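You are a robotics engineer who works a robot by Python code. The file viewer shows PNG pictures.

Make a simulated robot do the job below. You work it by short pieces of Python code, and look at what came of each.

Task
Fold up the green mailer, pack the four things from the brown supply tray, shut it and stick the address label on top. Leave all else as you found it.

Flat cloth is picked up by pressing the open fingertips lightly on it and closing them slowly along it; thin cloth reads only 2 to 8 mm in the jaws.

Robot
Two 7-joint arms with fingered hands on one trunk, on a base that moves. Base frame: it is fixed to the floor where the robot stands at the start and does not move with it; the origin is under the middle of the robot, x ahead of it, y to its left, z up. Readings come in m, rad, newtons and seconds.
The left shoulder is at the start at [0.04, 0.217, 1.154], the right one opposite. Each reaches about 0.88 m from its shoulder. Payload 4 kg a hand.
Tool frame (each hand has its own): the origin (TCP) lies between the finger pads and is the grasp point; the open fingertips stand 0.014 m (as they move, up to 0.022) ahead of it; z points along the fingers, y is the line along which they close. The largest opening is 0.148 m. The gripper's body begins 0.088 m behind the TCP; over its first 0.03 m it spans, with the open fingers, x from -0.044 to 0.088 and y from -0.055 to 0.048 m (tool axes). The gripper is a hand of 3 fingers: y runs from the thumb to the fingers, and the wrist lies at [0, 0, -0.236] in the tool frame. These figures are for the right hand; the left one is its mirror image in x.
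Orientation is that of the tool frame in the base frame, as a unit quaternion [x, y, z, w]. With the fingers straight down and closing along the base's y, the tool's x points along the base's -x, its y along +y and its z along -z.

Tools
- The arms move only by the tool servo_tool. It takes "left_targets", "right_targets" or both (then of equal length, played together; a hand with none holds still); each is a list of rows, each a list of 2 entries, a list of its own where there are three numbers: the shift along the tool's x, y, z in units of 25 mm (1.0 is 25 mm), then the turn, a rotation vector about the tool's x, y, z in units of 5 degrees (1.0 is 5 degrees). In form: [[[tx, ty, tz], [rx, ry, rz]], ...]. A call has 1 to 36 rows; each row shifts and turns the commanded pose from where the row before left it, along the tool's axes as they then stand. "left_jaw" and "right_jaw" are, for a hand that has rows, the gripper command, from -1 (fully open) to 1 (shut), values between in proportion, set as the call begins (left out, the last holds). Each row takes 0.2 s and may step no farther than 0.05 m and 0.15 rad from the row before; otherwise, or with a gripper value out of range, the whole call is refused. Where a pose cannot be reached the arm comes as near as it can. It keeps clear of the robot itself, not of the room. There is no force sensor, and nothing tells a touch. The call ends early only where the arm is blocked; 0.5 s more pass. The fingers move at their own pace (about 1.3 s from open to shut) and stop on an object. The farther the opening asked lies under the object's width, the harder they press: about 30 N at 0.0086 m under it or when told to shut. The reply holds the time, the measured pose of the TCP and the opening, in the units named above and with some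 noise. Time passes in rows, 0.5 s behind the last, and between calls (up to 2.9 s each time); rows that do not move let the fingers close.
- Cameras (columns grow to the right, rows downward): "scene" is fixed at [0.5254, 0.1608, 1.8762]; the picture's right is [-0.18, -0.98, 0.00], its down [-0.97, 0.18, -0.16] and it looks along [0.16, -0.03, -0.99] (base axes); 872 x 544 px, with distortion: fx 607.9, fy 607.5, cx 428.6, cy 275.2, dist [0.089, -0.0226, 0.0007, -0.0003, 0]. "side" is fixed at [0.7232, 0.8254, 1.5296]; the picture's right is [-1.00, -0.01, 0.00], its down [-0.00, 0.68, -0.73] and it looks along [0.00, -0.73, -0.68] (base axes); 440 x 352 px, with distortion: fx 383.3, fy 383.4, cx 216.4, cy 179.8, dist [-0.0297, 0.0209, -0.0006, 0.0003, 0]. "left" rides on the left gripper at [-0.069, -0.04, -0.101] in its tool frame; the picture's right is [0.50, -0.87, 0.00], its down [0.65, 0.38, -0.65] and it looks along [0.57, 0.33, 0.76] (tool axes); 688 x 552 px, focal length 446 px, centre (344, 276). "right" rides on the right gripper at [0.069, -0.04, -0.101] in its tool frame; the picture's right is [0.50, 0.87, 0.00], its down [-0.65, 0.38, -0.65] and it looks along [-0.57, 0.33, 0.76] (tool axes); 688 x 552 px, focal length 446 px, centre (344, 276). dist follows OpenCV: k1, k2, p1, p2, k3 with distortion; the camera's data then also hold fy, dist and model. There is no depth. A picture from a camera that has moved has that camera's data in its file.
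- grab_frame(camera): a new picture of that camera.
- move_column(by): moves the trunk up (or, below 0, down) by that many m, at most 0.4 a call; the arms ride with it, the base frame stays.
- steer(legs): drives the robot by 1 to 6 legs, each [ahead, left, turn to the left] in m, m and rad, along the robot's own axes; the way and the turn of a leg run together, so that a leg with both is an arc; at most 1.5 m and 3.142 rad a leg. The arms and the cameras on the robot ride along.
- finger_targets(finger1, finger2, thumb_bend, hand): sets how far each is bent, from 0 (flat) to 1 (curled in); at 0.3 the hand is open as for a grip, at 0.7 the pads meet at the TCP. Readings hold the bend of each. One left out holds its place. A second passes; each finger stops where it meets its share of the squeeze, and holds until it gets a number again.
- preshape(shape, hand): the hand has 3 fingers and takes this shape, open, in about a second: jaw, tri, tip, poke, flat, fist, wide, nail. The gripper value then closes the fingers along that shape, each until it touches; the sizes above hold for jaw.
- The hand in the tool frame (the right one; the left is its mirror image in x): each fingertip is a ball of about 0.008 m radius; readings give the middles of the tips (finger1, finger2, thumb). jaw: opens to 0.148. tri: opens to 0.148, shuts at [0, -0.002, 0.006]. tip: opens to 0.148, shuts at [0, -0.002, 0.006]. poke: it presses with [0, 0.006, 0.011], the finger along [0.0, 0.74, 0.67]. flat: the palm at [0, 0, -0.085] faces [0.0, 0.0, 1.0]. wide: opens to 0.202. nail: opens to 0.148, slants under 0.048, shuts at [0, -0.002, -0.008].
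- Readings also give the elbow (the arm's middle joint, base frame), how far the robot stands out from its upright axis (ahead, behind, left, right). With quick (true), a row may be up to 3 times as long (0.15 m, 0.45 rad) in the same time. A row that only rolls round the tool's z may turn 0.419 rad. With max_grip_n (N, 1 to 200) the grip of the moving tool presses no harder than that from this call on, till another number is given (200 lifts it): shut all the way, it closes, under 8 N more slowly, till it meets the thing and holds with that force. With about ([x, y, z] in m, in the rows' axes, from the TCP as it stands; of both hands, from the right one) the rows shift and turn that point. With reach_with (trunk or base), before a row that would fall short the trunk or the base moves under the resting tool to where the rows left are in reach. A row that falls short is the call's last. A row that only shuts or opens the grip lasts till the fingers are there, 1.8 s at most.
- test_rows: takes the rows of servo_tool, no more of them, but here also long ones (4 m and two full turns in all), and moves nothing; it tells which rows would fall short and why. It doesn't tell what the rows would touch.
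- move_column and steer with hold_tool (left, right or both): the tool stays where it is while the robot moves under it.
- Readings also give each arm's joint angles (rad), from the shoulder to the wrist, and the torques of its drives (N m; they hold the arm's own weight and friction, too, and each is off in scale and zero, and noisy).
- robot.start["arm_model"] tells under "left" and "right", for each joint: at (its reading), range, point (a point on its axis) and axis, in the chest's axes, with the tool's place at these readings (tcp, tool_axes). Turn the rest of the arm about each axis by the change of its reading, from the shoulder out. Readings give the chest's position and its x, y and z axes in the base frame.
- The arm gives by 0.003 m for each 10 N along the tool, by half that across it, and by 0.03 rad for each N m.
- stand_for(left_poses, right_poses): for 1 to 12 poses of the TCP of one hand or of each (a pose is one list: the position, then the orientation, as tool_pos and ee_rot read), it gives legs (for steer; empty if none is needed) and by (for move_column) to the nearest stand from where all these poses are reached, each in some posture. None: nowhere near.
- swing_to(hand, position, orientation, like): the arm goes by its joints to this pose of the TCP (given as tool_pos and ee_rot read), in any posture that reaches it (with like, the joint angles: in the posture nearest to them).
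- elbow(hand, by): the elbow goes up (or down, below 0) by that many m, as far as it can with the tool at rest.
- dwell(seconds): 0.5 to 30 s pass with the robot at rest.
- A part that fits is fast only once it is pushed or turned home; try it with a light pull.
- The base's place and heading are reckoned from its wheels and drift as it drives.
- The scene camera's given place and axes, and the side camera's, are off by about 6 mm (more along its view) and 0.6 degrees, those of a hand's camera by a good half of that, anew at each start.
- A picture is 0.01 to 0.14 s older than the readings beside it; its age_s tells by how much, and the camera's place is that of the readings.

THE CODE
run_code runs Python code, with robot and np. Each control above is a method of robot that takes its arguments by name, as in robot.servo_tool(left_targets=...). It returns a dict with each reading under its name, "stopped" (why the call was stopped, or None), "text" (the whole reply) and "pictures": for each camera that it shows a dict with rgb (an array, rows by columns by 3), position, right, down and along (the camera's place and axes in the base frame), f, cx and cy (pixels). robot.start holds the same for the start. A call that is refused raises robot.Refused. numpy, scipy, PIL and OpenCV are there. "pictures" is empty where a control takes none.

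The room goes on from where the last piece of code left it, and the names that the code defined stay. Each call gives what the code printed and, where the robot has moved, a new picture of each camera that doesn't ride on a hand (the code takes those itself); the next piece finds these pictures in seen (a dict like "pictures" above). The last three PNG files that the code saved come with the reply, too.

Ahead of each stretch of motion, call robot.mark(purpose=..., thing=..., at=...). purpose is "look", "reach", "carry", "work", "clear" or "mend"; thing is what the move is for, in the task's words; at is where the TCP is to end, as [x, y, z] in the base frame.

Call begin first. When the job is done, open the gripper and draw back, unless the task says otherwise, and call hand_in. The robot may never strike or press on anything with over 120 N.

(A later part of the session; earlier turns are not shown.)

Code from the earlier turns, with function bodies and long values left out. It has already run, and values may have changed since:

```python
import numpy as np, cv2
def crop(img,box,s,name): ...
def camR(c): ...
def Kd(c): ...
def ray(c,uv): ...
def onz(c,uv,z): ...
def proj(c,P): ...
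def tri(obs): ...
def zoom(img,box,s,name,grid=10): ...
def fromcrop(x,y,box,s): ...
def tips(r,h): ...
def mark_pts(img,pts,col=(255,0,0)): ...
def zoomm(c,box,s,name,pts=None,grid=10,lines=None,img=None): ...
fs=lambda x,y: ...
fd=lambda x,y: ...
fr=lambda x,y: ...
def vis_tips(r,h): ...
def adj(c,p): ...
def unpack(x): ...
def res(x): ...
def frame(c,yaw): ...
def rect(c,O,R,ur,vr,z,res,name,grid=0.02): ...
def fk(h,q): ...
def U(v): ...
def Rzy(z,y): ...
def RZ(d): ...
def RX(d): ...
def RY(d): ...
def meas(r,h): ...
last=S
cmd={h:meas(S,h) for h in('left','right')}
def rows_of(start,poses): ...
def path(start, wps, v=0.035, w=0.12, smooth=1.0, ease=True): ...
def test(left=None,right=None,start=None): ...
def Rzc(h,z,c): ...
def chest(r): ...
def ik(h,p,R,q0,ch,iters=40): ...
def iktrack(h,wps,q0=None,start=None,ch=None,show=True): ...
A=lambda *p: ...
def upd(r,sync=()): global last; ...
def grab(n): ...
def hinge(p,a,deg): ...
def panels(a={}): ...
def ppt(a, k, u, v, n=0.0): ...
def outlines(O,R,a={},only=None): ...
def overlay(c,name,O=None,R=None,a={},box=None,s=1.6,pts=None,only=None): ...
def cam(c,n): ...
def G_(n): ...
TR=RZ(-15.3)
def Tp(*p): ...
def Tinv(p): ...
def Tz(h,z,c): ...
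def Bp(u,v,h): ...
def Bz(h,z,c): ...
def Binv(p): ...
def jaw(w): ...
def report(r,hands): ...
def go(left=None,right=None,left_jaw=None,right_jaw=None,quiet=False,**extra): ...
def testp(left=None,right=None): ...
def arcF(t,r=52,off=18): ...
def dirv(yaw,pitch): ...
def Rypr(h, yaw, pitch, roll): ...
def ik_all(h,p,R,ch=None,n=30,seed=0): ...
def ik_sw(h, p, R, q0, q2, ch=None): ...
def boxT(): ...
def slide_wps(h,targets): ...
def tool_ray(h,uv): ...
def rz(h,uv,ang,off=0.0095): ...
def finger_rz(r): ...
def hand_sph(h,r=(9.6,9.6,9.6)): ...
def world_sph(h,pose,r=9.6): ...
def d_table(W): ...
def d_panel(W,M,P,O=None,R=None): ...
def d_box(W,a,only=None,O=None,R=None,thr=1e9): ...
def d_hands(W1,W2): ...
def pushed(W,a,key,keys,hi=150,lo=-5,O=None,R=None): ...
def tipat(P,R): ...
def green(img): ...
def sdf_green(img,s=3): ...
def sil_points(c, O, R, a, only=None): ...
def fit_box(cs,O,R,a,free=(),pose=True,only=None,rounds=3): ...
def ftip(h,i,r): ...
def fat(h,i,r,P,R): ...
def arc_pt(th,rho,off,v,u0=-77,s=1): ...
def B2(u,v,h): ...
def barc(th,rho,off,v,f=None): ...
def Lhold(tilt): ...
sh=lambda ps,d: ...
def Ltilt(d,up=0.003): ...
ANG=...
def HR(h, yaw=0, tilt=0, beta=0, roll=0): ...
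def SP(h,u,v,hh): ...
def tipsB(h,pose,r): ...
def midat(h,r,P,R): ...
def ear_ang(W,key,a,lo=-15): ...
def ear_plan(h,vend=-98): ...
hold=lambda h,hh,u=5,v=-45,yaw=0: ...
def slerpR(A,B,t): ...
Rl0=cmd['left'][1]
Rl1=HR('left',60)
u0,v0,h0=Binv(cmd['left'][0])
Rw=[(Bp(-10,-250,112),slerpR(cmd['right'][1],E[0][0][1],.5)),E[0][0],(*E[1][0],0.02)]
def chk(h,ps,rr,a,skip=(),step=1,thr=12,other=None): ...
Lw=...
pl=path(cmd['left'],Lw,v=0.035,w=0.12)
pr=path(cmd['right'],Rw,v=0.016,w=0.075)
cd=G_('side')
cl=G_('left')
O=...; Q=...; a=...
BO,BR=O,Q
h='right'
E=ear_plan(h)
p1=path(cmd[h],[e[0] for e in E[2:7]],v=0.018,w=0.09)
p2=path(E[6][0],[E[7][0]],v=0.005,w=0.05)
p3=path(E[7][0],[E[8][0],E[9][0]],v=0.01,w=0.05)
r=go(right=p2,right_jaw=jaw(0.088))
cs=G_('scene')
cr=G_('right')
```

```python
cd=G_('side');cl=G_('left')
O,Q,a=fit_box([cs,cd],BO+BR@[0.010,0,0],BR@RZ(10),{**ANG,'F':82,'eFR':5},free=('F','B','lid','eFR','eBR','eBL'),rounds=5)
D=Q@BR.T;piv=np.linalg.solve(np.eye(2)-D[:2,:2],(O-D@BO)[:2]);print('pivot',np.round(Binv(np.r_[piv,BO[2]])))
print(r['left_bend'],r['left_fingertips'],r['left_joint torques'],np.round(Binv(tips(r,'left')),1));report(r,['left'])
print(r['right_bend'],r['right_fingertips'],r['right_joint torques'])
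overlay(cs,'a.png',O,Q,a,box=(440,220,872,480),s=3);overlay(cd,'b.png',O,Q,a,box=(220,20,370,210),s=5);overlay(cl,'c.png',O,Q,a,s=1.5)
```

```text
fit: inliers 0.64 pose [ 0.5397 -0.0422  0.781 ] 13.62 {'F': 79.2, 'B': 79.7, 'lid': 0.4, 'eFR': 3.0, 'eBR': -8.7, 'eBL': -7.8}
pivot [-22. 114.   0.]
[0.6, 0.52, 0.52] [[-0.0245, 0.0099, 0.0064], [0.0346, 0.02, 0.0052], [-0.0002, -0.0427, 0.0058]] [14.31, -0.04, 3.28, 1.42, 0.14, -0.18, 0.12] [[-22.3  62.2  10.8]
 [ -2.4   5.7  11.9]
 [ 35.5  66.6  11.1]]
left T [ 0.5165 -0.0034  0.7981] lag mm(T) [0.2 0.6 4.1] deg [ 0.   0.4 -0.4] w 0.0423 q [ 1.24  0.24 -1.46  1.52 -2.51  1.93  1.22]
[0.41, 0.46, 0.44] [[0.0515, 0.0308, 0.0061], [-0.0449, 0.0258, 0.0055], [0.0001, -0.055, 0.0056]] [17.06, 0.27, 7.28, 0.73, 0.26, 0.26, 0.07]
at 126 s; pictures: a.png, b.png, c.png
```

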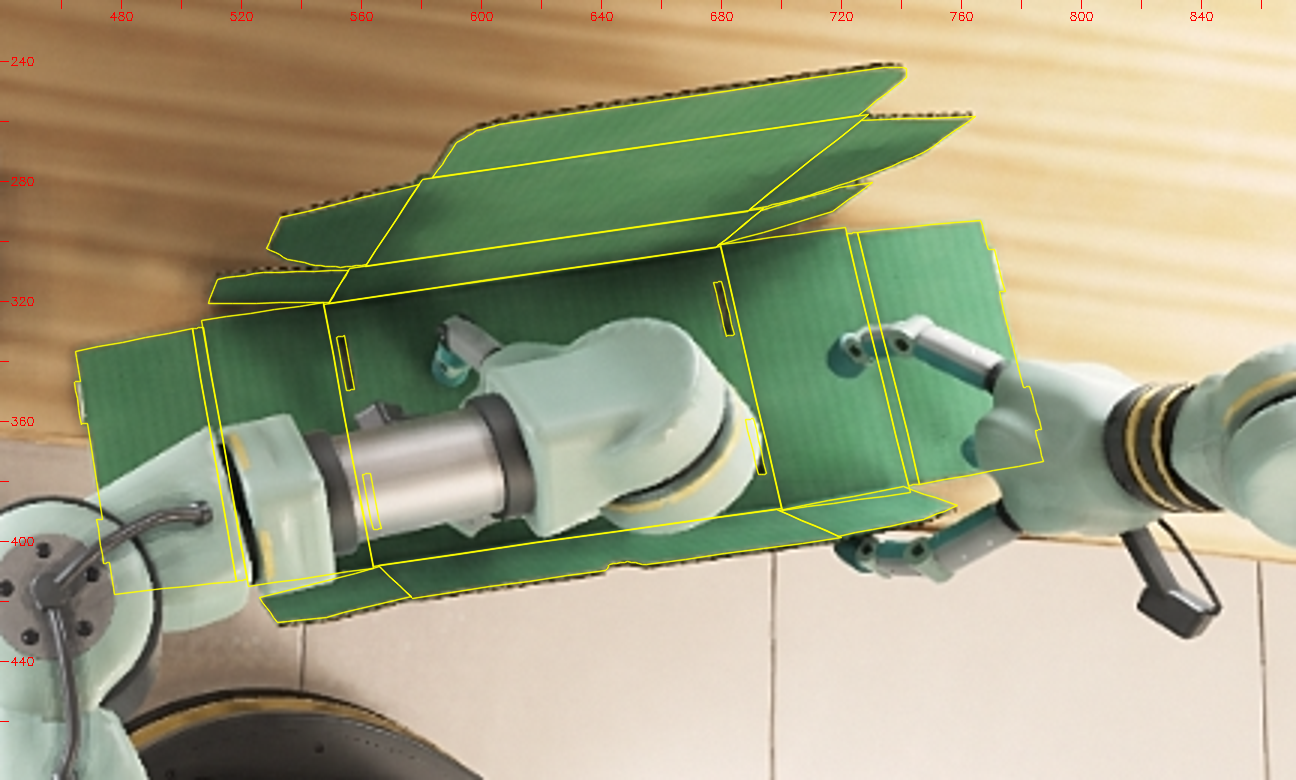

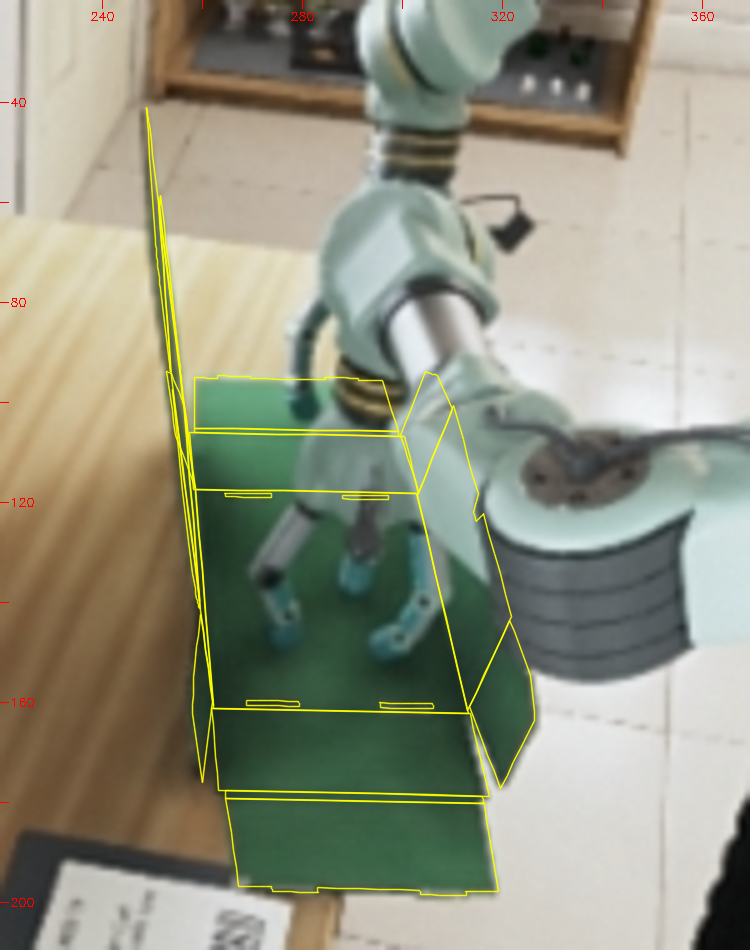

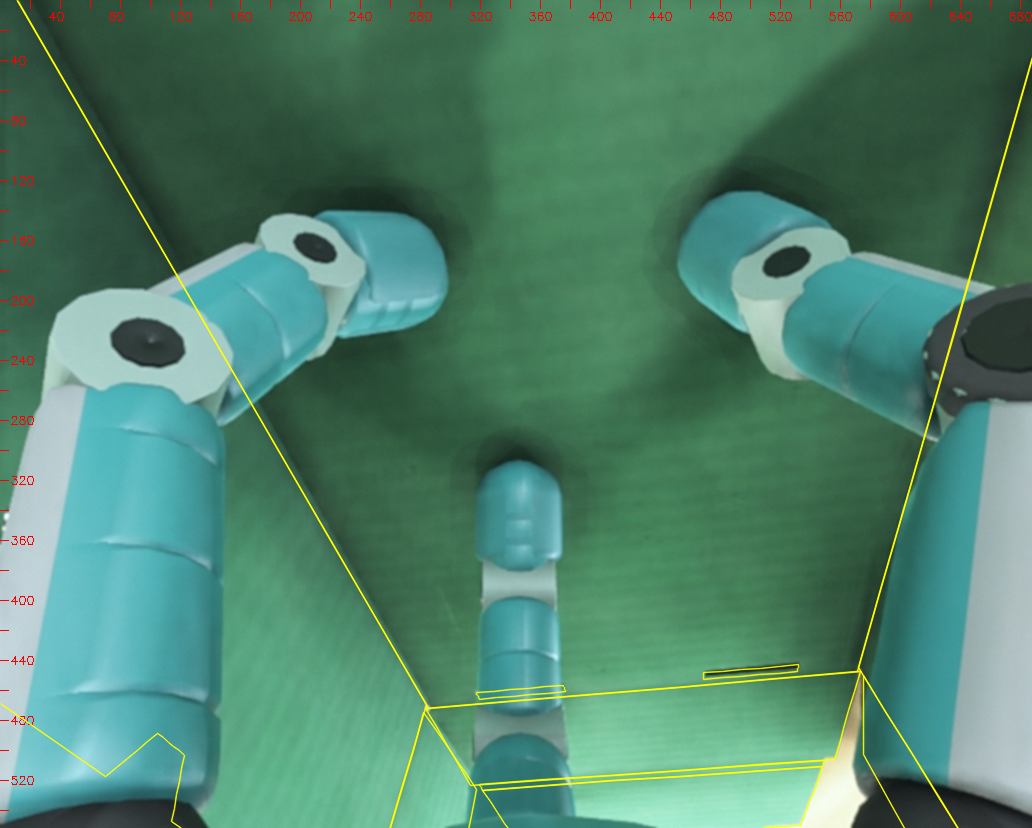

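```python
Ot,Qt=BO.copy(),BR.copy()          # pose to return to
BO,BR=O,Q;ANG.update(a);h='right'
print(np.round(Binv(tips(last,h))))
A=[midat(h,70,SP(h,-58,-195,50),HR(h,-6,15)),midat(h,82,SP(h,-35,-212,50),HR(h,-3,14)),midat(h,82,SP(h,45,-212,50),HR(h,0,14)),midat(h,82,SP(h,52,-190,48),HR(h,2,14)),midat(h,82,SP(h,46,-170,48),HR(h,3,14))]
pa=path(cmd[h],A,v=0.022,w=0.09)
for rr in (55,82): print(rr);chk(h,pa,rr,ANG,thr=6)
Oc,Qc=BO,BR;BO,BR=Ot,Qt
B_=midat(h,82,SP(h,30,-178,48),HR(h,10,14));print(tipsB(h,B_,82))
pr=path(cmd[h],A+[(*B_,0.009)],v=0.022,w=0.09)
Lh=lambda hh:(Bp(5,40,hh),HR('left',60))
pl=path(cmd['left'],[(cmd['left'][0]+[0,0,0.009],cmd['left'][1],0.005),(*Lh(22),0.002)])
print(len(pr),len(pl),testp(pl,pr))
BO,BR=Oc,Qc
```

```text
[[ -96. -134.   48.]
 [  -2. -155.   47.]
 [ -60. -223.   23.]]
55
0 [ -53. -183.   45.] {'eFR': (0.1, 'f1d')}  
9 [  51. -222.   44.] {'eBR': (-6.0, 'f2d')}  
10 [  48. -211.   44.] {'eBR': (-10.0, 'f2d')}  
82
0 [ -53. -183.   45.] {'iR': (4.6, 'thd')}  
[[ -40. -190.   48.]
 [ 100. -166.   48.]
 [  51. -296.   18.]]
19 8 every row is in reach
at 126 s; pictures: scene, side
```

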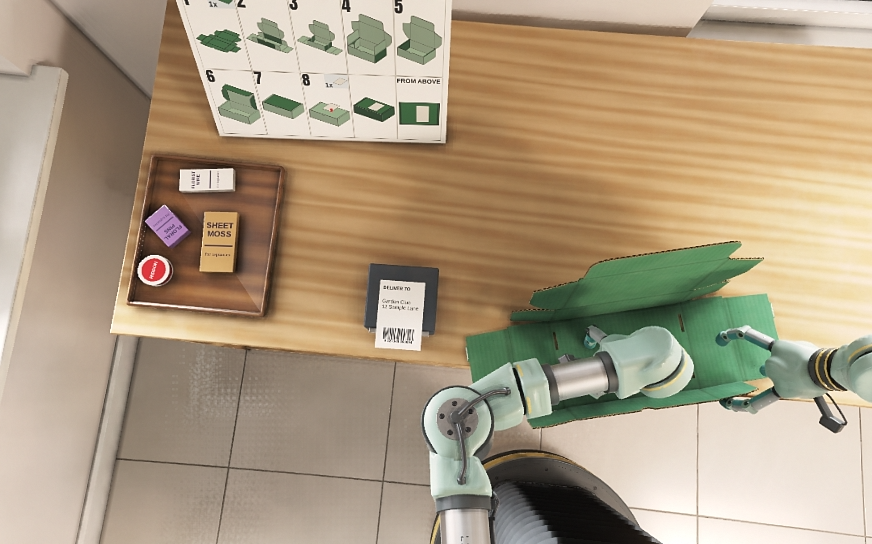

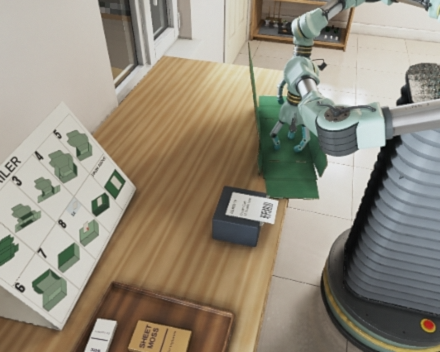

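```python
pr=path(cmd[h],A+[(*B_,0.009)],v=0.018,w=0.09)
robot.mark(purpose='mend',thing='green mailer (square it again)',at=[float(x) for x in pr[-1][0]])
r=go(pl,pr,left_jaw=jaw(0.074),right_jaw=-1,max_grip_n=200)
print(r['left_bend'],r['left_fingertips'],r['left_joint torques'])
def refit(O0,R0,a0,free,views=('scene','side'),box=(440,220,872,480),rounds=4,pose=True,only=None):
    global cs,cd
    cs=G_('scene');cd=G_('side')
    O,Q,a=fit_box([cs,cd],O0,R0,a0,free=free,rounds=rounds,pose=pose,only=only)
    overlay(cs,'a.png',O,Q,a,box=box,s=3)
    return O,Q,a
O,Q,a=refit(Ot,Qt,ANG,('F','B','lid','eFR','eBR'),rounds=5)
```

```text
TEXT ["left joints allow a turn about the tool's z of: [4.538, -1.92]", "right joints allow a turn about the tool's z of: [4.189, -2.269]"]
left T [ 0.523  -0.0093  0.8016] lag mm(T) [-0.5 -0.7 -1.4] deg [0.3 0.  0.1] w 0.0747 q [ 1.26  0.22 -1.46  1.51 -2.51  1.94  1.23]
right T [ 0.5726 -0.2641  0.8263] lag mm(T) [-0.6  0.4  1.4] deg [ 0.1 -0.2 -0.2] w 0.1468 q [ 1.57  0.72 -1.9   1.38  2.26 -1.36 -0.86]
[0.5, 0.5, 0.5] [[-0.0393, 0.0219, 0.0055], [0.0389, 0.0227, 0.0057], [-0.0001, -0.046, 0.0054]] [19.93, -0.17, 6.21, 1.95, -0.06, -0.08, 0.1]
fit: inliers 0.68 pose [ 0.52   -0.0427  0.781 ] 3.26 {'F': 79.1, 'B': 80.0, 'lid': 0.3, 'eFR': 2.8, 'eBR': -5.5}
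at 131 s; pictures: scene, side, a.png
```

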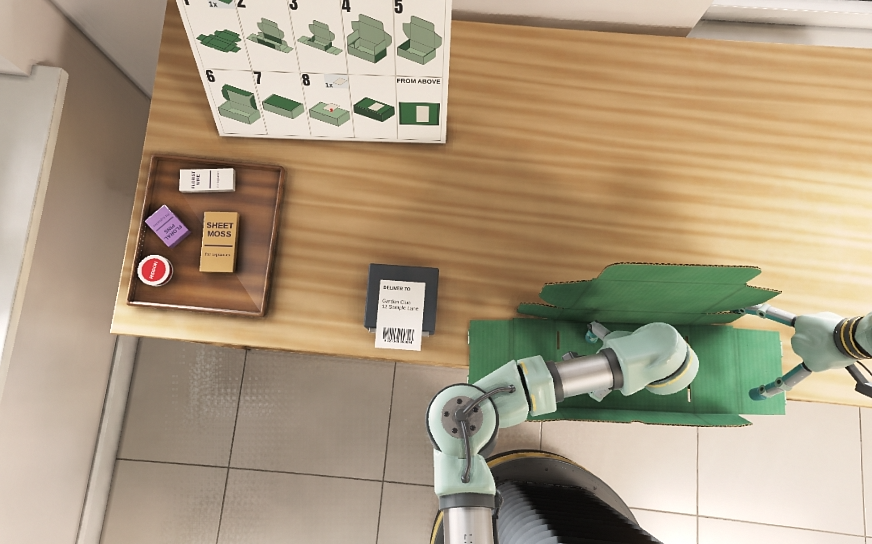

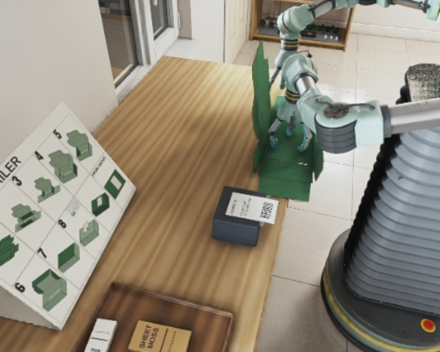

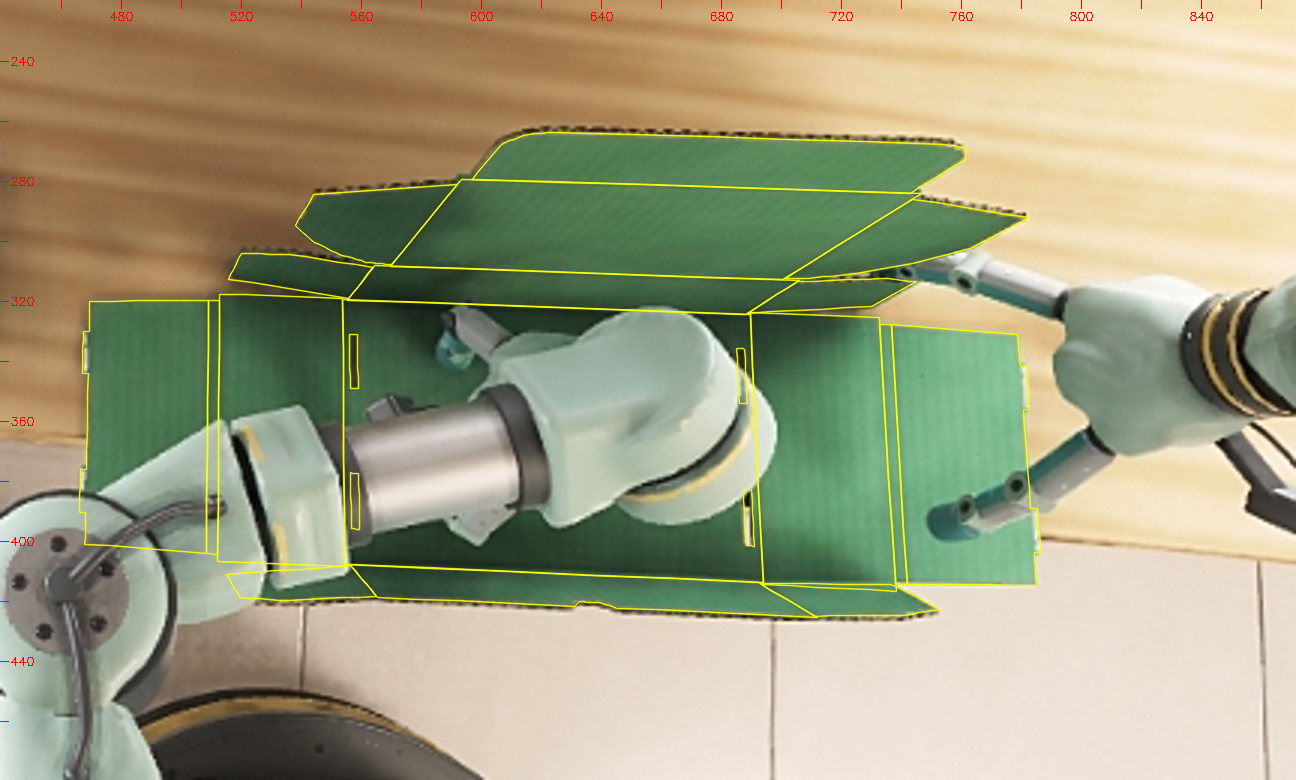

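```python
BO,BR=O,Q;ANG.update(a);h='right'
uL,vL,_=Binv(cmd['left'][0]);print(uL,vL,np.round(Binv(tips(last,h))))
pl=path(cmd['left'],[(Bp(uL,vL,8),cmd['left'][1])],v=0.006,smooth=0.5)
W1=[midat(h,82,SP(h,0,-189,48),HR(h,22,14)),midat(h,82,SP(h,-28,-180,48),HR(h,24,14)),midat(h,82,SP(h,-45,-173,48),HR(h,15,14)),midat(h,82,SP(h,-44,-162,48),HR(h,5,14)),midat(h,82,SP(h,-18,-156,48),HR(h,0,14))]
p1=[cmd[h]]*3+path(cmd[h],W1,v=0.016,w=0.08)
chk(h,p1,82,ANG,skip=('eBR',),thr=7)
p2=path(W1[-1],[midat(h,48,SP(h,0,-147,46),HR(h,0,19))],v=0.005,w=0.05)
print(len(pl),len(p1),len(p2),testp(pl,p1+p2))
robot.mark(purpose='work',thing='green mailer (right ears)',at=[float(x) for x in p2[-1][0]])
r=go(pl,p1)
print(r['left_bend'],r['left_fingertips'],r['left_joint torques'])
O,Q,a=refit(BO,BR,{**ANG,'eBR':45,'eFR':12},('F','B','lid','eFR','eBR'),rounds=4)
cr=G_('right');overlay(cr,'c.png',O,Q,a,s=1.5)
```

```text
5.491864295019536 33.87145246316083 [[ -37. -196.   49.]
 [ 103. -171.   49.]
 [  54. -301.   19.]]
12 [ -26. -199.   44.] {'eFR': (-4.2, 'f1d')}  
13 [ -18. -197.   44.] {'eFR': (-10.0, 'f1d')}  
3 14 8 every row is in reach
TEXT ["left joints allow a turn about the tool's z of: [4.538, -1.92]", "right joints allow a turn about the tool's z of: [3.84, -2.618]"]
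left T [ 0.5233 -0.0088  0.7978] lag mm(T) [-0.3 -0.2  8.8] deg [ 0.   0.4 -0.2] w 0.074 q [ 1.24  0.22 -1.46  1.48 -2.51  1.92  1.21]
right T [ 0.5111 -0.2402  0.8252] lag mm(T) [-2.1  0.4  0.3] deg [ 0.5 -0.2 -0.2] w 0.1467 q [ 1.61  0.81 -1.97  1.73  2.05 -1.2  -0.46]
[0.5, 0.5, 0.5] [[-0.0393, 0.0219, 0.0055], [0.0391, 0.023, 0.0048], [-0.0003, -0.0446, 0.0068]] [11.71, -0.06, 1.08, -0.48, -0.73, -0.84, 0.21]
fit: inliers 0.60 pose [ 0.52   -0.0435  0.781 ] 3.29 {'F': 85.1, 'B': 91.0, 'lid': 0.3, 'eFR': 6.4, 'eBR': 40.0}
at 135 s; pictures: scene, side, a.png, c.png
```

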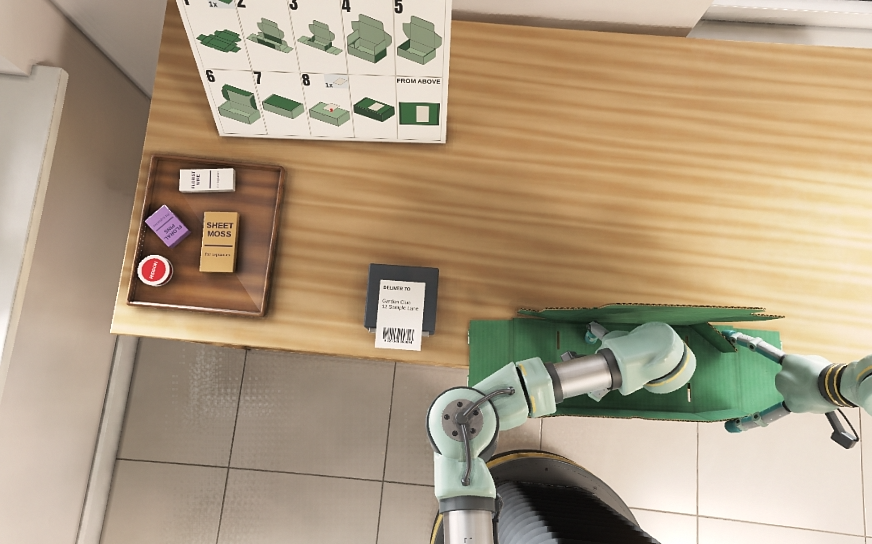

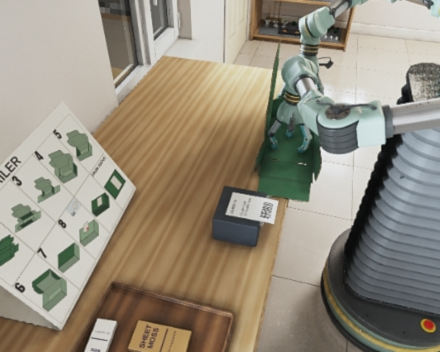

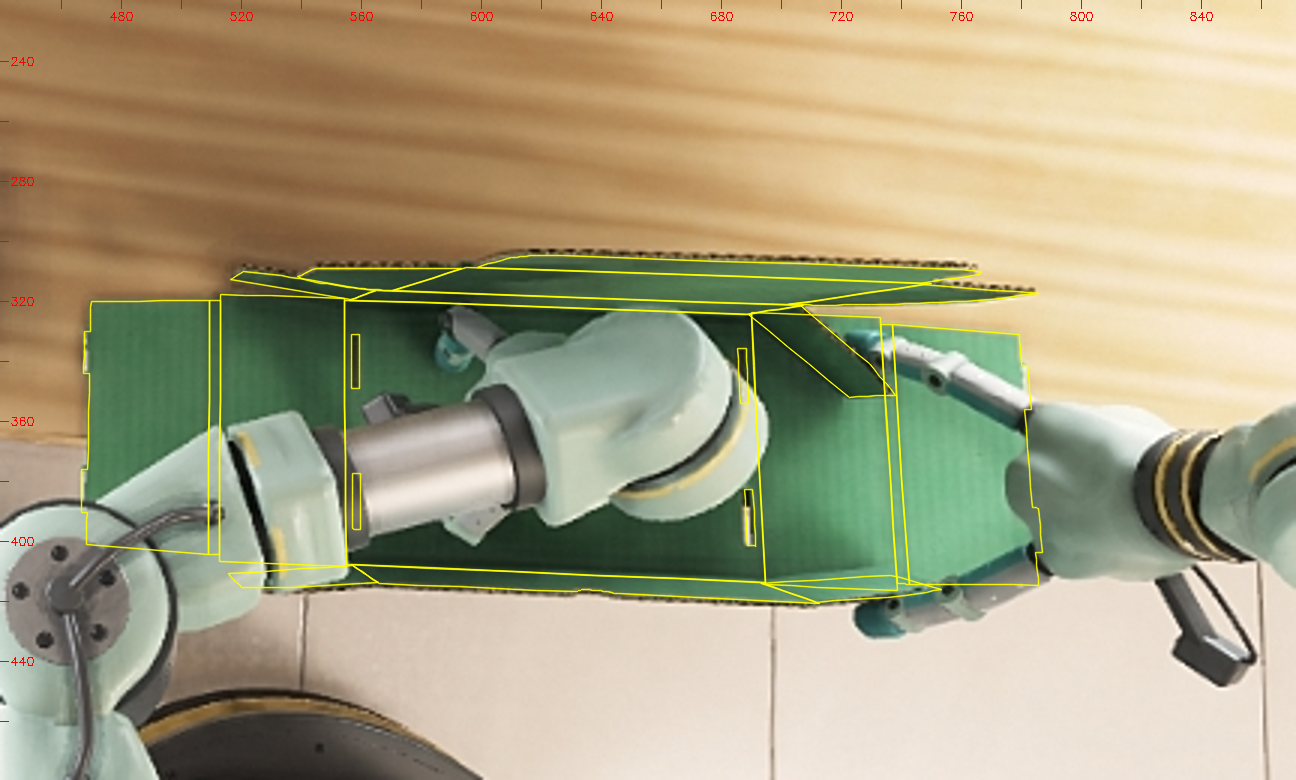

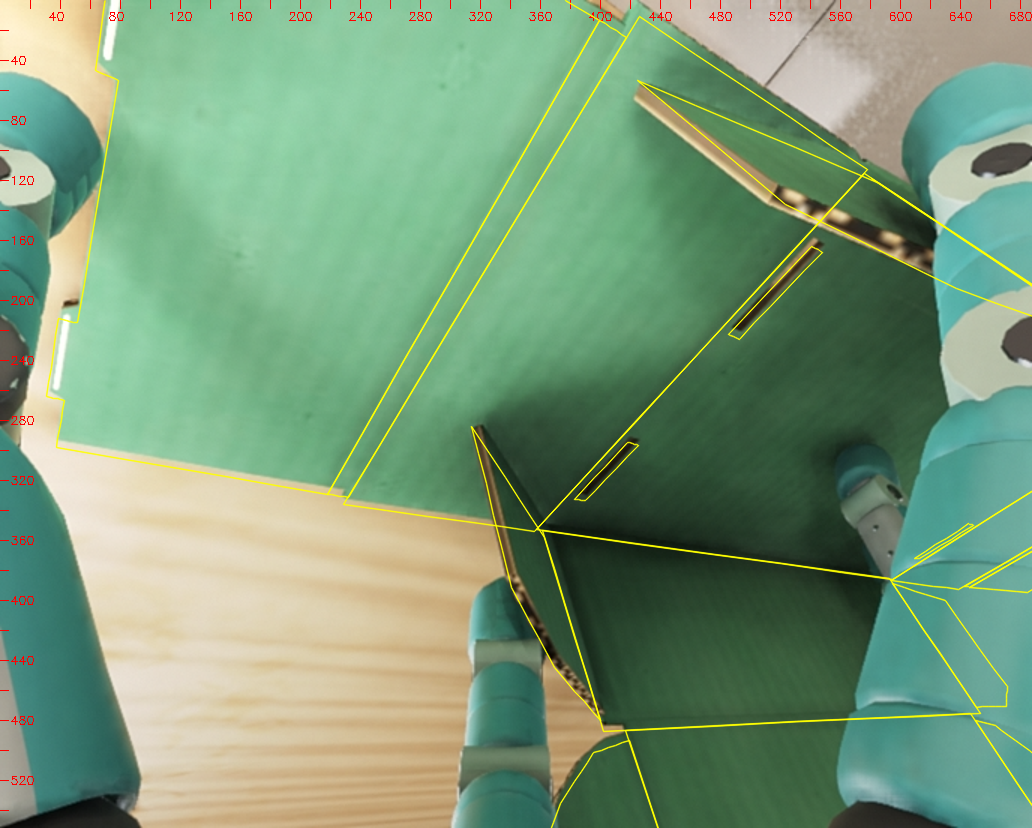

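```python
ANG.update(eFR=6,eBR=40)
W2=midat(h,48,SP(h,0,-147,46),HR(h,0,19))
p2=path(cmd[h],[W2],v=0.004,w=0.04)
W3=[midat(h,48,SP(h,0,-122,46),HR(h,0,25)),midat(h,48,SP(h,0,-96,46),HR(h,0,26))]
p3=path(W2,W3,v=0.009,w=0.05)
WL=world_sph('left',meas(last,'left'),45)
for ps in W3:
    W=world_sph(h,ps,48);print(tipsB(h,ps,48).tolist(),ear_ang(W,'eFR',ANG),ear_ang(W,'eBR',ANG),d_box(W,ANG,['wR','lid','B','F','SR','iR','floor'],thr=15),d_hands(W,WL))
print(len(p2),len(p3))
r=go(right=p2,right_jaw=jaw(0.080),quiet=True);print(r['right_grip_width'],np.round(Binv(tips(r,h))).tolist())
if r['right_grip_width']<0.09:
    r=go(right=p3);print(np.round(Binv(tips(r,h))).tolist())
    O,Q,a=refit(BO,BR,{**ANG,'eBR':120,'eFR':120,'F':72,'B':72},('F','B','lid'),rounds=4)
    cr=G_('right');overlay(cr,'c.png',O,Q,a,s=1.5);cl=G_('left');overlay(cl,'b.png',O,Q,a,s=1.5)
```

```text
[[-42.0, -122.0, 46.0], [42.0, -122.0, 46.0], [0.0, -187.0, 16.0]] (96.0, 'f1d') (96.0, 'f2d') {'SR': (4.7, 'thd'), 'iR': (8.4, 'thd')} (80, 'f2d', 'f2m')
[[-42.0, -96.0, 46.0], [42.0, -96.0, 46.0], [-0.0, -161.0, 14.0]] (127.0, 'f1d') (128.0, 'f2d') {'SR': (3.5, 'thd')} (57, 'f2d', 'f2m')
9 7
TEXT ["right joints allow a turn about the tool's z of: [4.014, -2.618]"]
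0.0755 [[-52.0, -142.0, 43.0], [11.0, -163.0, 50.0], [-1.0, -200.0, 30.0]]
TEXT ["right joints allow a turn about the tool's z of: [4.189, -2.618]"]
right T [ 0.5251 -0.1645  0.8232] lag mm(T) [-1.7 -1.7  1.3] deg [ 0.3 -0.1  0.2] w 0.0802 q [ 1.52  0.73 -1.87  1.65  2.15 -1.06 -0.59]
[[-45.0, -100.0, 46.0], [39.0, -97.0, 48.0], [-2.0, -163.0, 16.0]]
fit: inliers 0.49 pose [ 0.5343 -0.0403  0.781 ] 10.94 {'F': 105.8, 'B': 86.2, 'lid': -1.0}
at 140 s; pictures: scene, side, a.png, c.png, b.png
```

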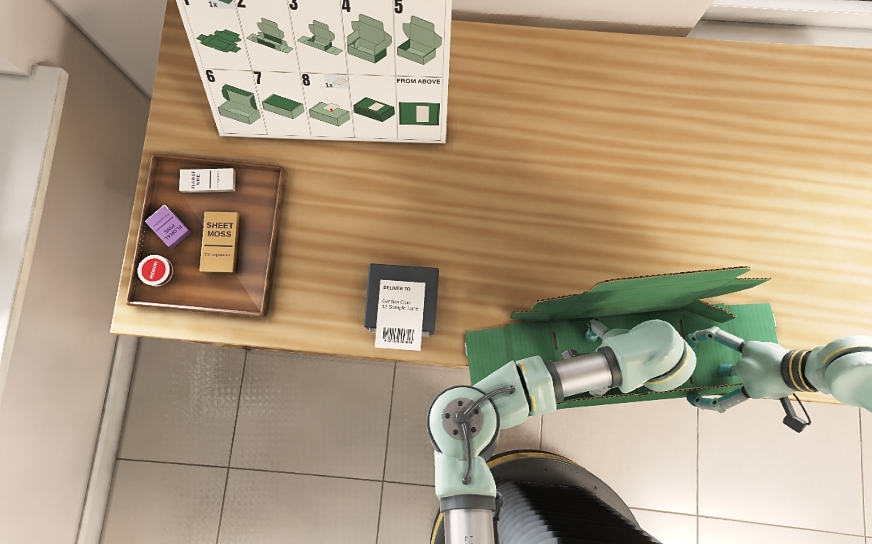

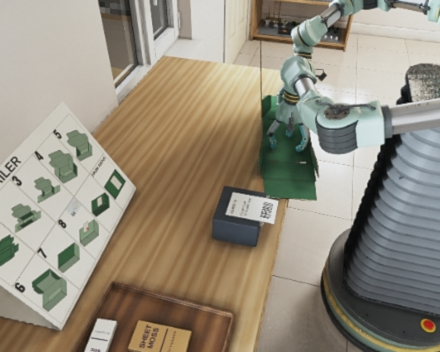

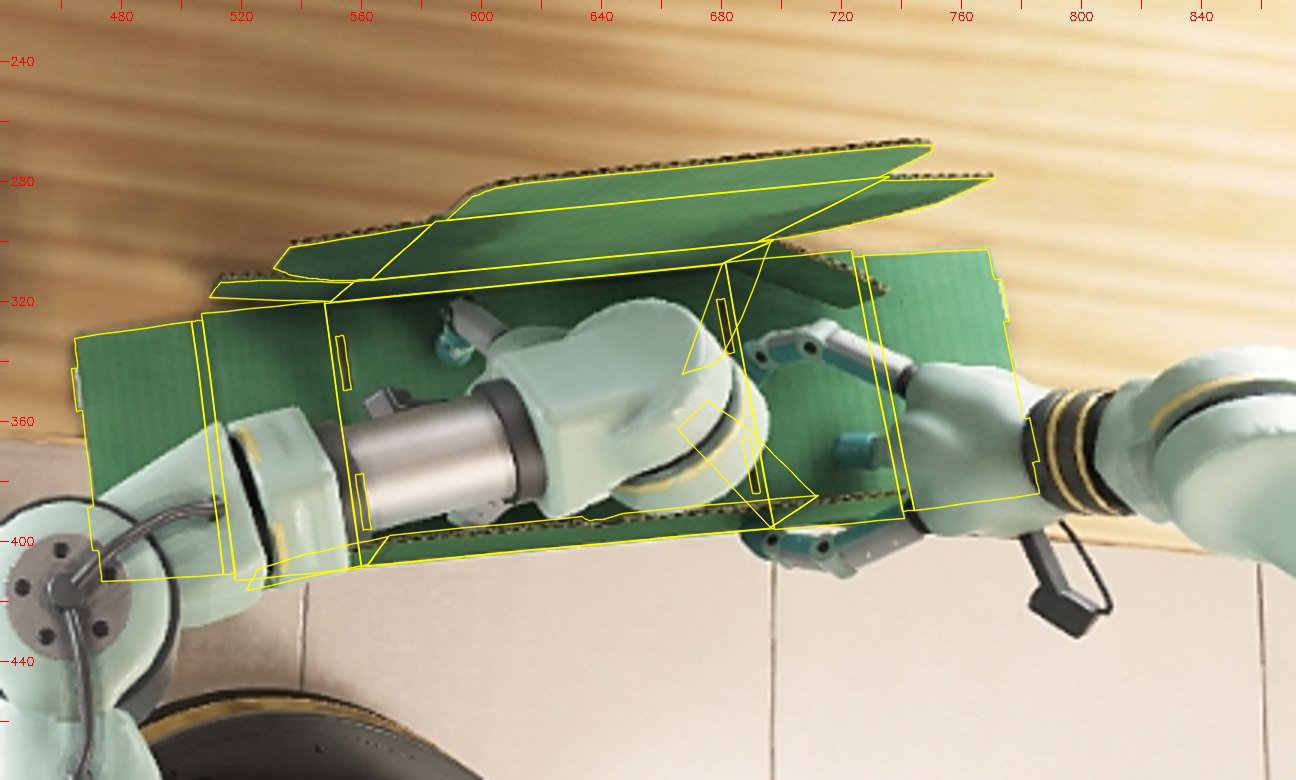

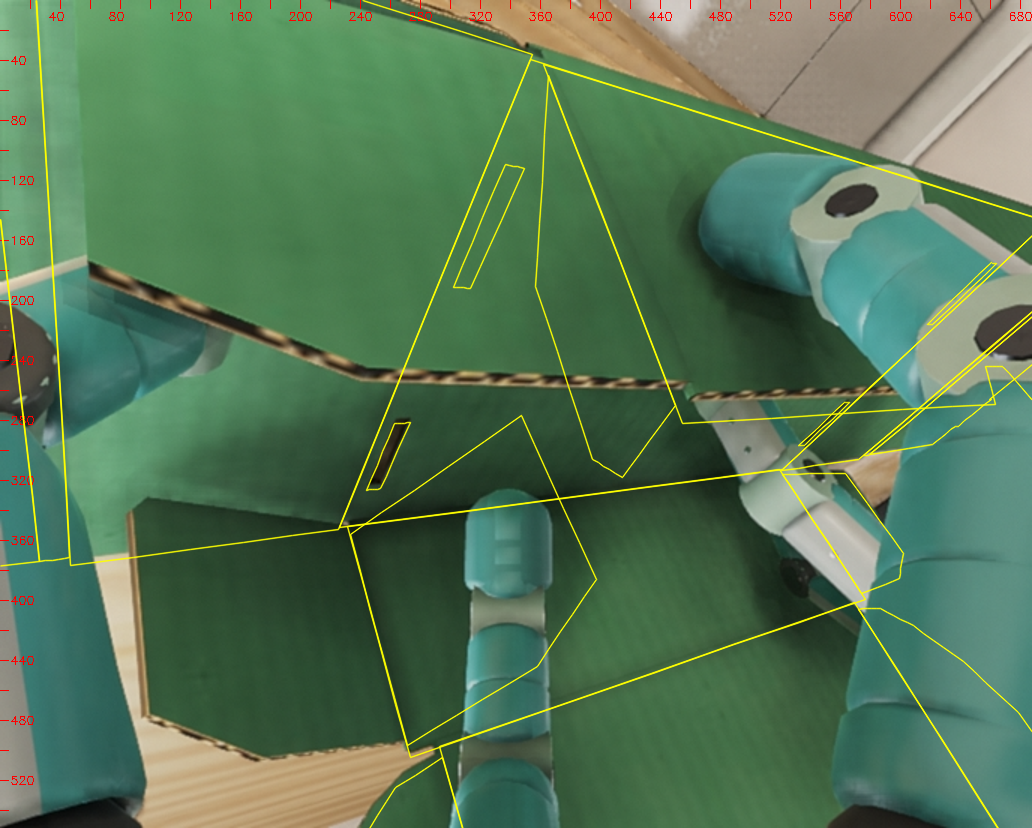

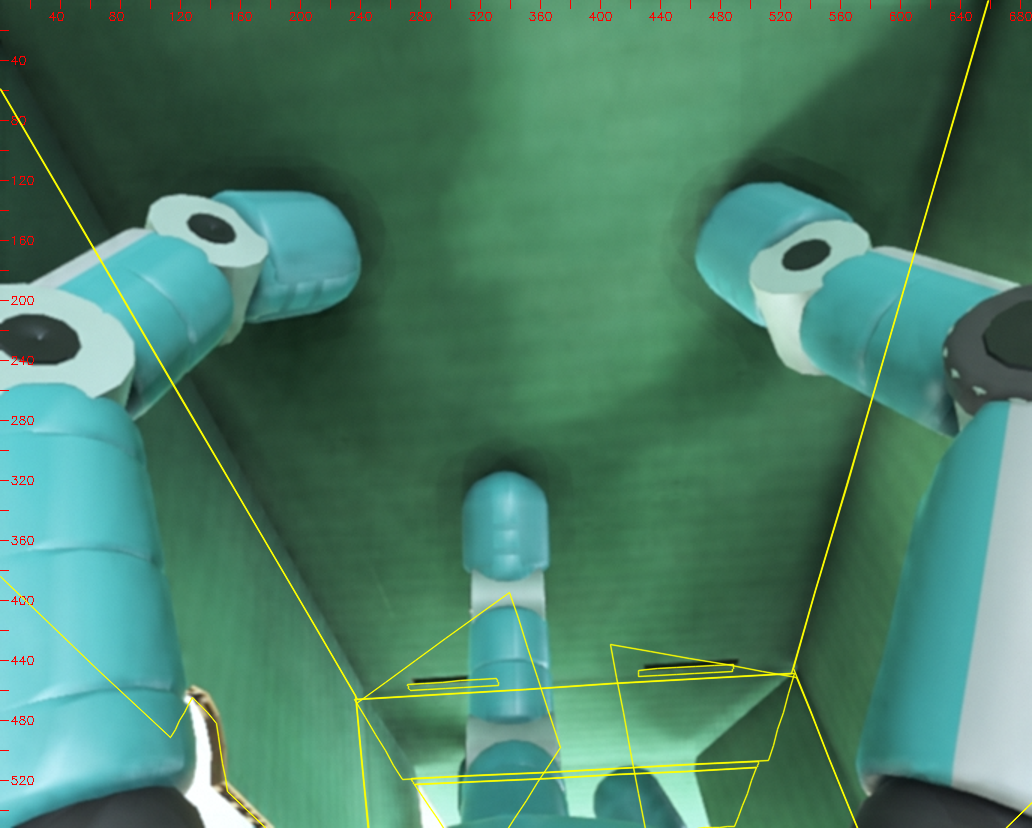

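```python
O,Q,a=fit_box([cs,cd],O,Q,{**a,'eBR':20,'eFR':5,'F':103},free=('B','lid','eBR'),rounds=3)
overlay(cr,'c.png',O,Q,a,s=1.5)
BO,BR=O,Q;ANG.update(a);print(np.round(Binv(tips(last,h))).tolist(),last['right_joint torques']);report(last,['left'])
def f2at(h,r,u,v,hh,R): return (SP(h,u,v,hh)-R@ftip(h,1,r),R)
def earpt(s,th,rho,u0=80,off=9.5):  # s=+1 back ear, -1 front ear
    t=np.radians(th);return s*(u0-rho*np.sin(t)+off*np.cos(t)),-116-rho*np.cos(t)-off*np.sin(t)
p0,R0=cmd[h]
V=[(p0+BR@[-0.008,-0.012,0.025],R0),(p0+BR@[-0.004,-0.055,0.05],HR(h,10,16)),f2at(h,82,25,-200,62,HR(h,40,6)),f2at(h,82,72,-212,26,HR(h,60,0)),f2at(h,82,84,-178,20,HR(h,62,0))]
pa=path(cmd[h],V,v=0.02,w=0.1)
WL=world_sph('left',meas(last,'left'),45)
for rr in (48,82): print(rr);chk(h,pa,rr,{**ANG,'F':85},thr=6,other=lambda i:WL)
print(len(pa),testp(right=pa));iktrack(h,V)
```

```text
fit: inliers 0.52 pose [ 0.5343 -0.0404  0.781 ] 10.91 {'B': 86.4, 'lid': -1.3, 'eBR': 35.1}
[[-73.0, -93.0, 46.0], [11.0, -101.0, 48.0], [-38.0, -161.0, 16.0]] [17.58, -1.23, 8.84, -0.38, 0.02, 1.6, 0.27]
left T [ 0.5268 -0.0102  0.7972] lag mm(T) [ 3.2 -1.6  8.2] deg [-0.2  0.2 -0. ] w 0.0721 q [ 1.25  0.22 -1.46  1.48 -2.51  1.92  1.21]
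48
0 [ -33. -123.   49.] {'F': (-7.4, 'f1d')}  
1 [ -38. -131.   65.] {'F': (-5.9, 'f1d'), 'eFR': (4.9, 'f1d')}  
2 [ -37. -143.   73.] {'F': (-4.1, 'f1d'), 'eFR': (-1.6, 'f1d')}  
3 [ -36. -155.   80.] {'eFR': (4.0, 'f1d')}  
82
0 [ -33. -123.   49.] {'F': (2.6, 'f1d'), 'SR': (-2.9, 'thd'), 'rR': (-3.0, 'thd'), 'iR': (-1.3, 'thd')} (-0.0, 'thd') 
18 every row is in reach
right [ 1.56  0.76 -1.87  1.67  2.2  -1.11 -0.57] err 0.000 elbow [ 0.21 -0.54  1.14] wrist [ 0.43 -0.41  1.06]
right [ 1.65  0.71 -1.89  1.56  2.31 -1.41 -0.79] err 0.000 elbow [ 0.22 -0.53  1.17] wrist [ 0.46 -0.42  1.1 ]
right [ 1.56  0.68 -1.82  1.26  2.23 -1.63 -1.43] err 0.000 elbow [ 0.23 -0.53  1.14] wrist [ 0.49 -0.48  1.08]
right [ 1.45  0.46 -1.72  0.8   2.11 -1.61 -1.99] err 0.000 elbow [ 0.28 -0.47  1.11] wrist [ 0.55 -0.48  1.05]
right [ 1.44  0.37 -1.72  0.73  2.11 -1.61 -2.  ] err 0.000 elbow [ 0.3  -0.44  1.1 ] wrist [ 0.57 -0.45  1.04]
at 140 s; pictures: scene, side, c.png
```

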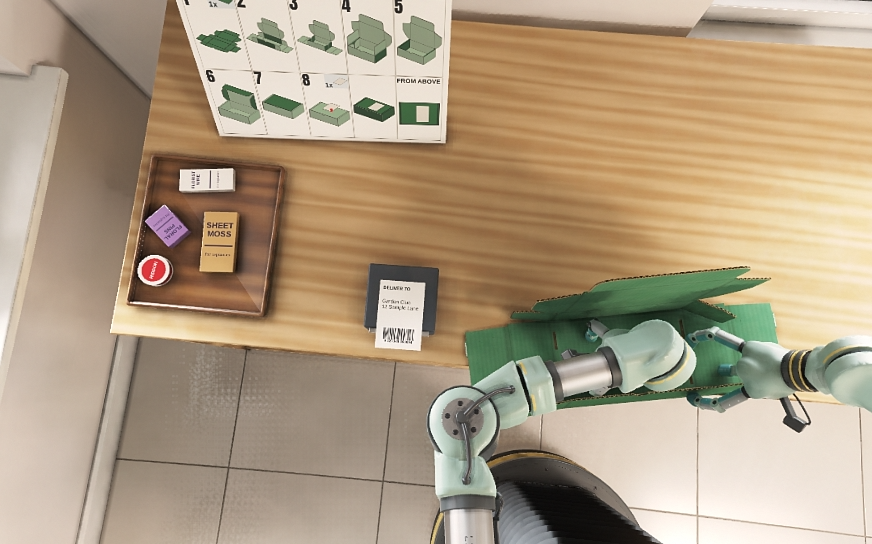

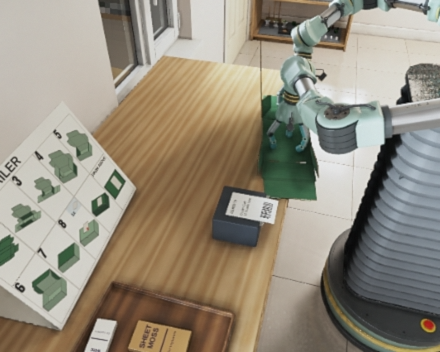

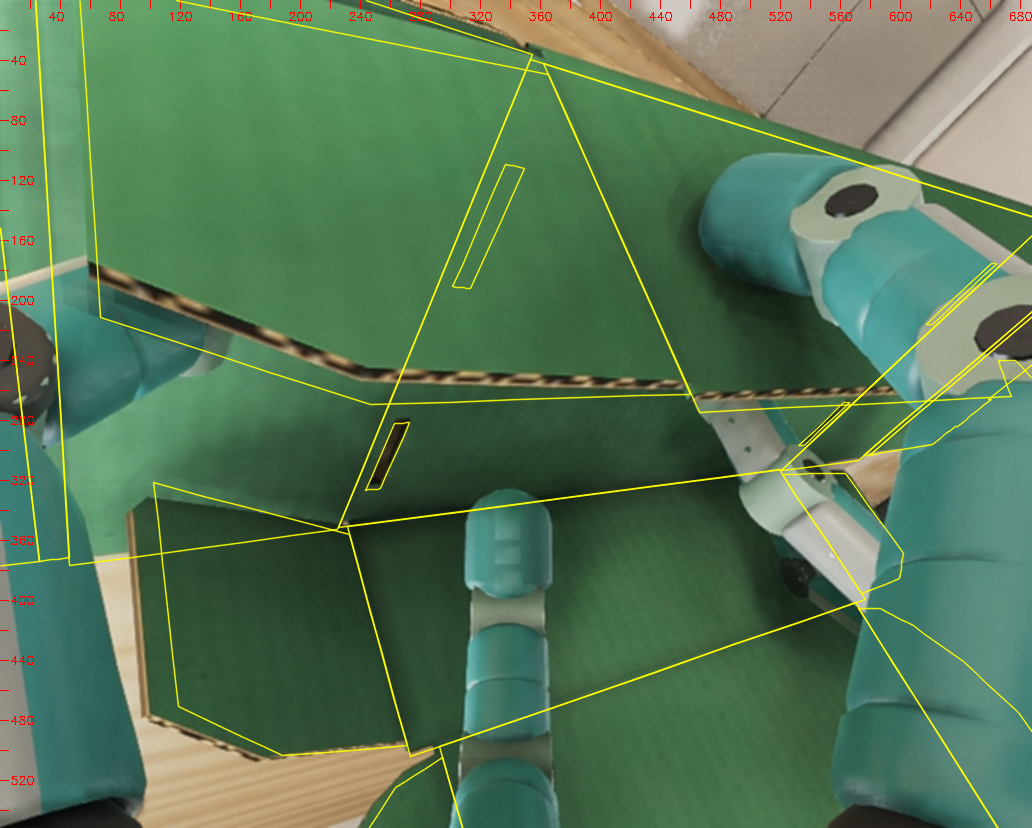

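```python
ANG.update(eBR=30,F=83,eFR=3)
V=[(p0+BR@[-0.012,-0.012,0.03],R0),(p0+BR@[-0.008,-0.058,0.052],HR(h,10,16)),f2at(h,82,20,-205,62,HR(h,40,6)),f2at(h,82,62,-208,26,HR(h,58,0)),f2at(h,82,72,-178,20,HR(h,60,0))]
pa=path(cmd[h],V,v=0.022,w=0.1);chk(h,pa[3:],82,ANG,thr=6,other=lambda i:WL)
Oc,Qc=BO,BR;BO,BR=Tp(0.520,-0.040,0.781),TR@RZ(2.5)
fin=f2at(h,82,*earpt(1,34,55,78.5),20,HR(h,60,0))
pr=path(cmd[h],V+[(*fin,0.009)],v=0.022,w=0.1)
BO,BR=Oc,Qc
pl=[cmd['left']]*6+path(cmd['left'],[(cmd['left'][0]+[0,0,0.014],cmd['left'][1])],v=0.005)
print(len(pr),testp(pl,pr))
robot.mark(purpose='mend',thing='green mailer (square it again)',at=[float(x) for x in pr[-1][0]])
r=go(pl,pr,right_jaw=-1)
O,Q,a=refit(Tp(0.520,-0.040,0.781),TR@RZ(2.5),ANG,('F','B','lid','eFR','eBR'),rounds=5)
cr=G_('right');overlay(cr,'c.png',O,Q,a,s=1.5)
```

```text
25 every row is in reach
TEXT ["left joints allow a turn about the tool's z of: [4.538, -1.92]", "right joints allow a turn about the tool's z of: [4.712, -1.571]"]
left T [ 0.5217 -0.0083  0.8035] lag mm(T) [-1.9  0.3  0.5] deg [ 0.   0.1 -0. ] w 0.0739 q [ 1.26  0.23 -1.46  1.5  -2.51  1.93  1.23]
right T [ 0.5866 -0.285   0.8082] lag mm(T) [0.2 1.2 1.2] deg [ 0.1 -0.3  0.1] w 0.1484 q [ 1.5   0.66 -1.81  1.39  2.   -1.51 -1.49]
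fit: inliers 0.66 pose [ 0.5221 -0.0355  0.781 ] 5.15 {'F': 79.2, 'B': 84.6, 'lid': 0.2, 'eFR': 2.8, 'eBR': 42.4}
at 146 s; pictures: scene, side, a.png, c.png
```

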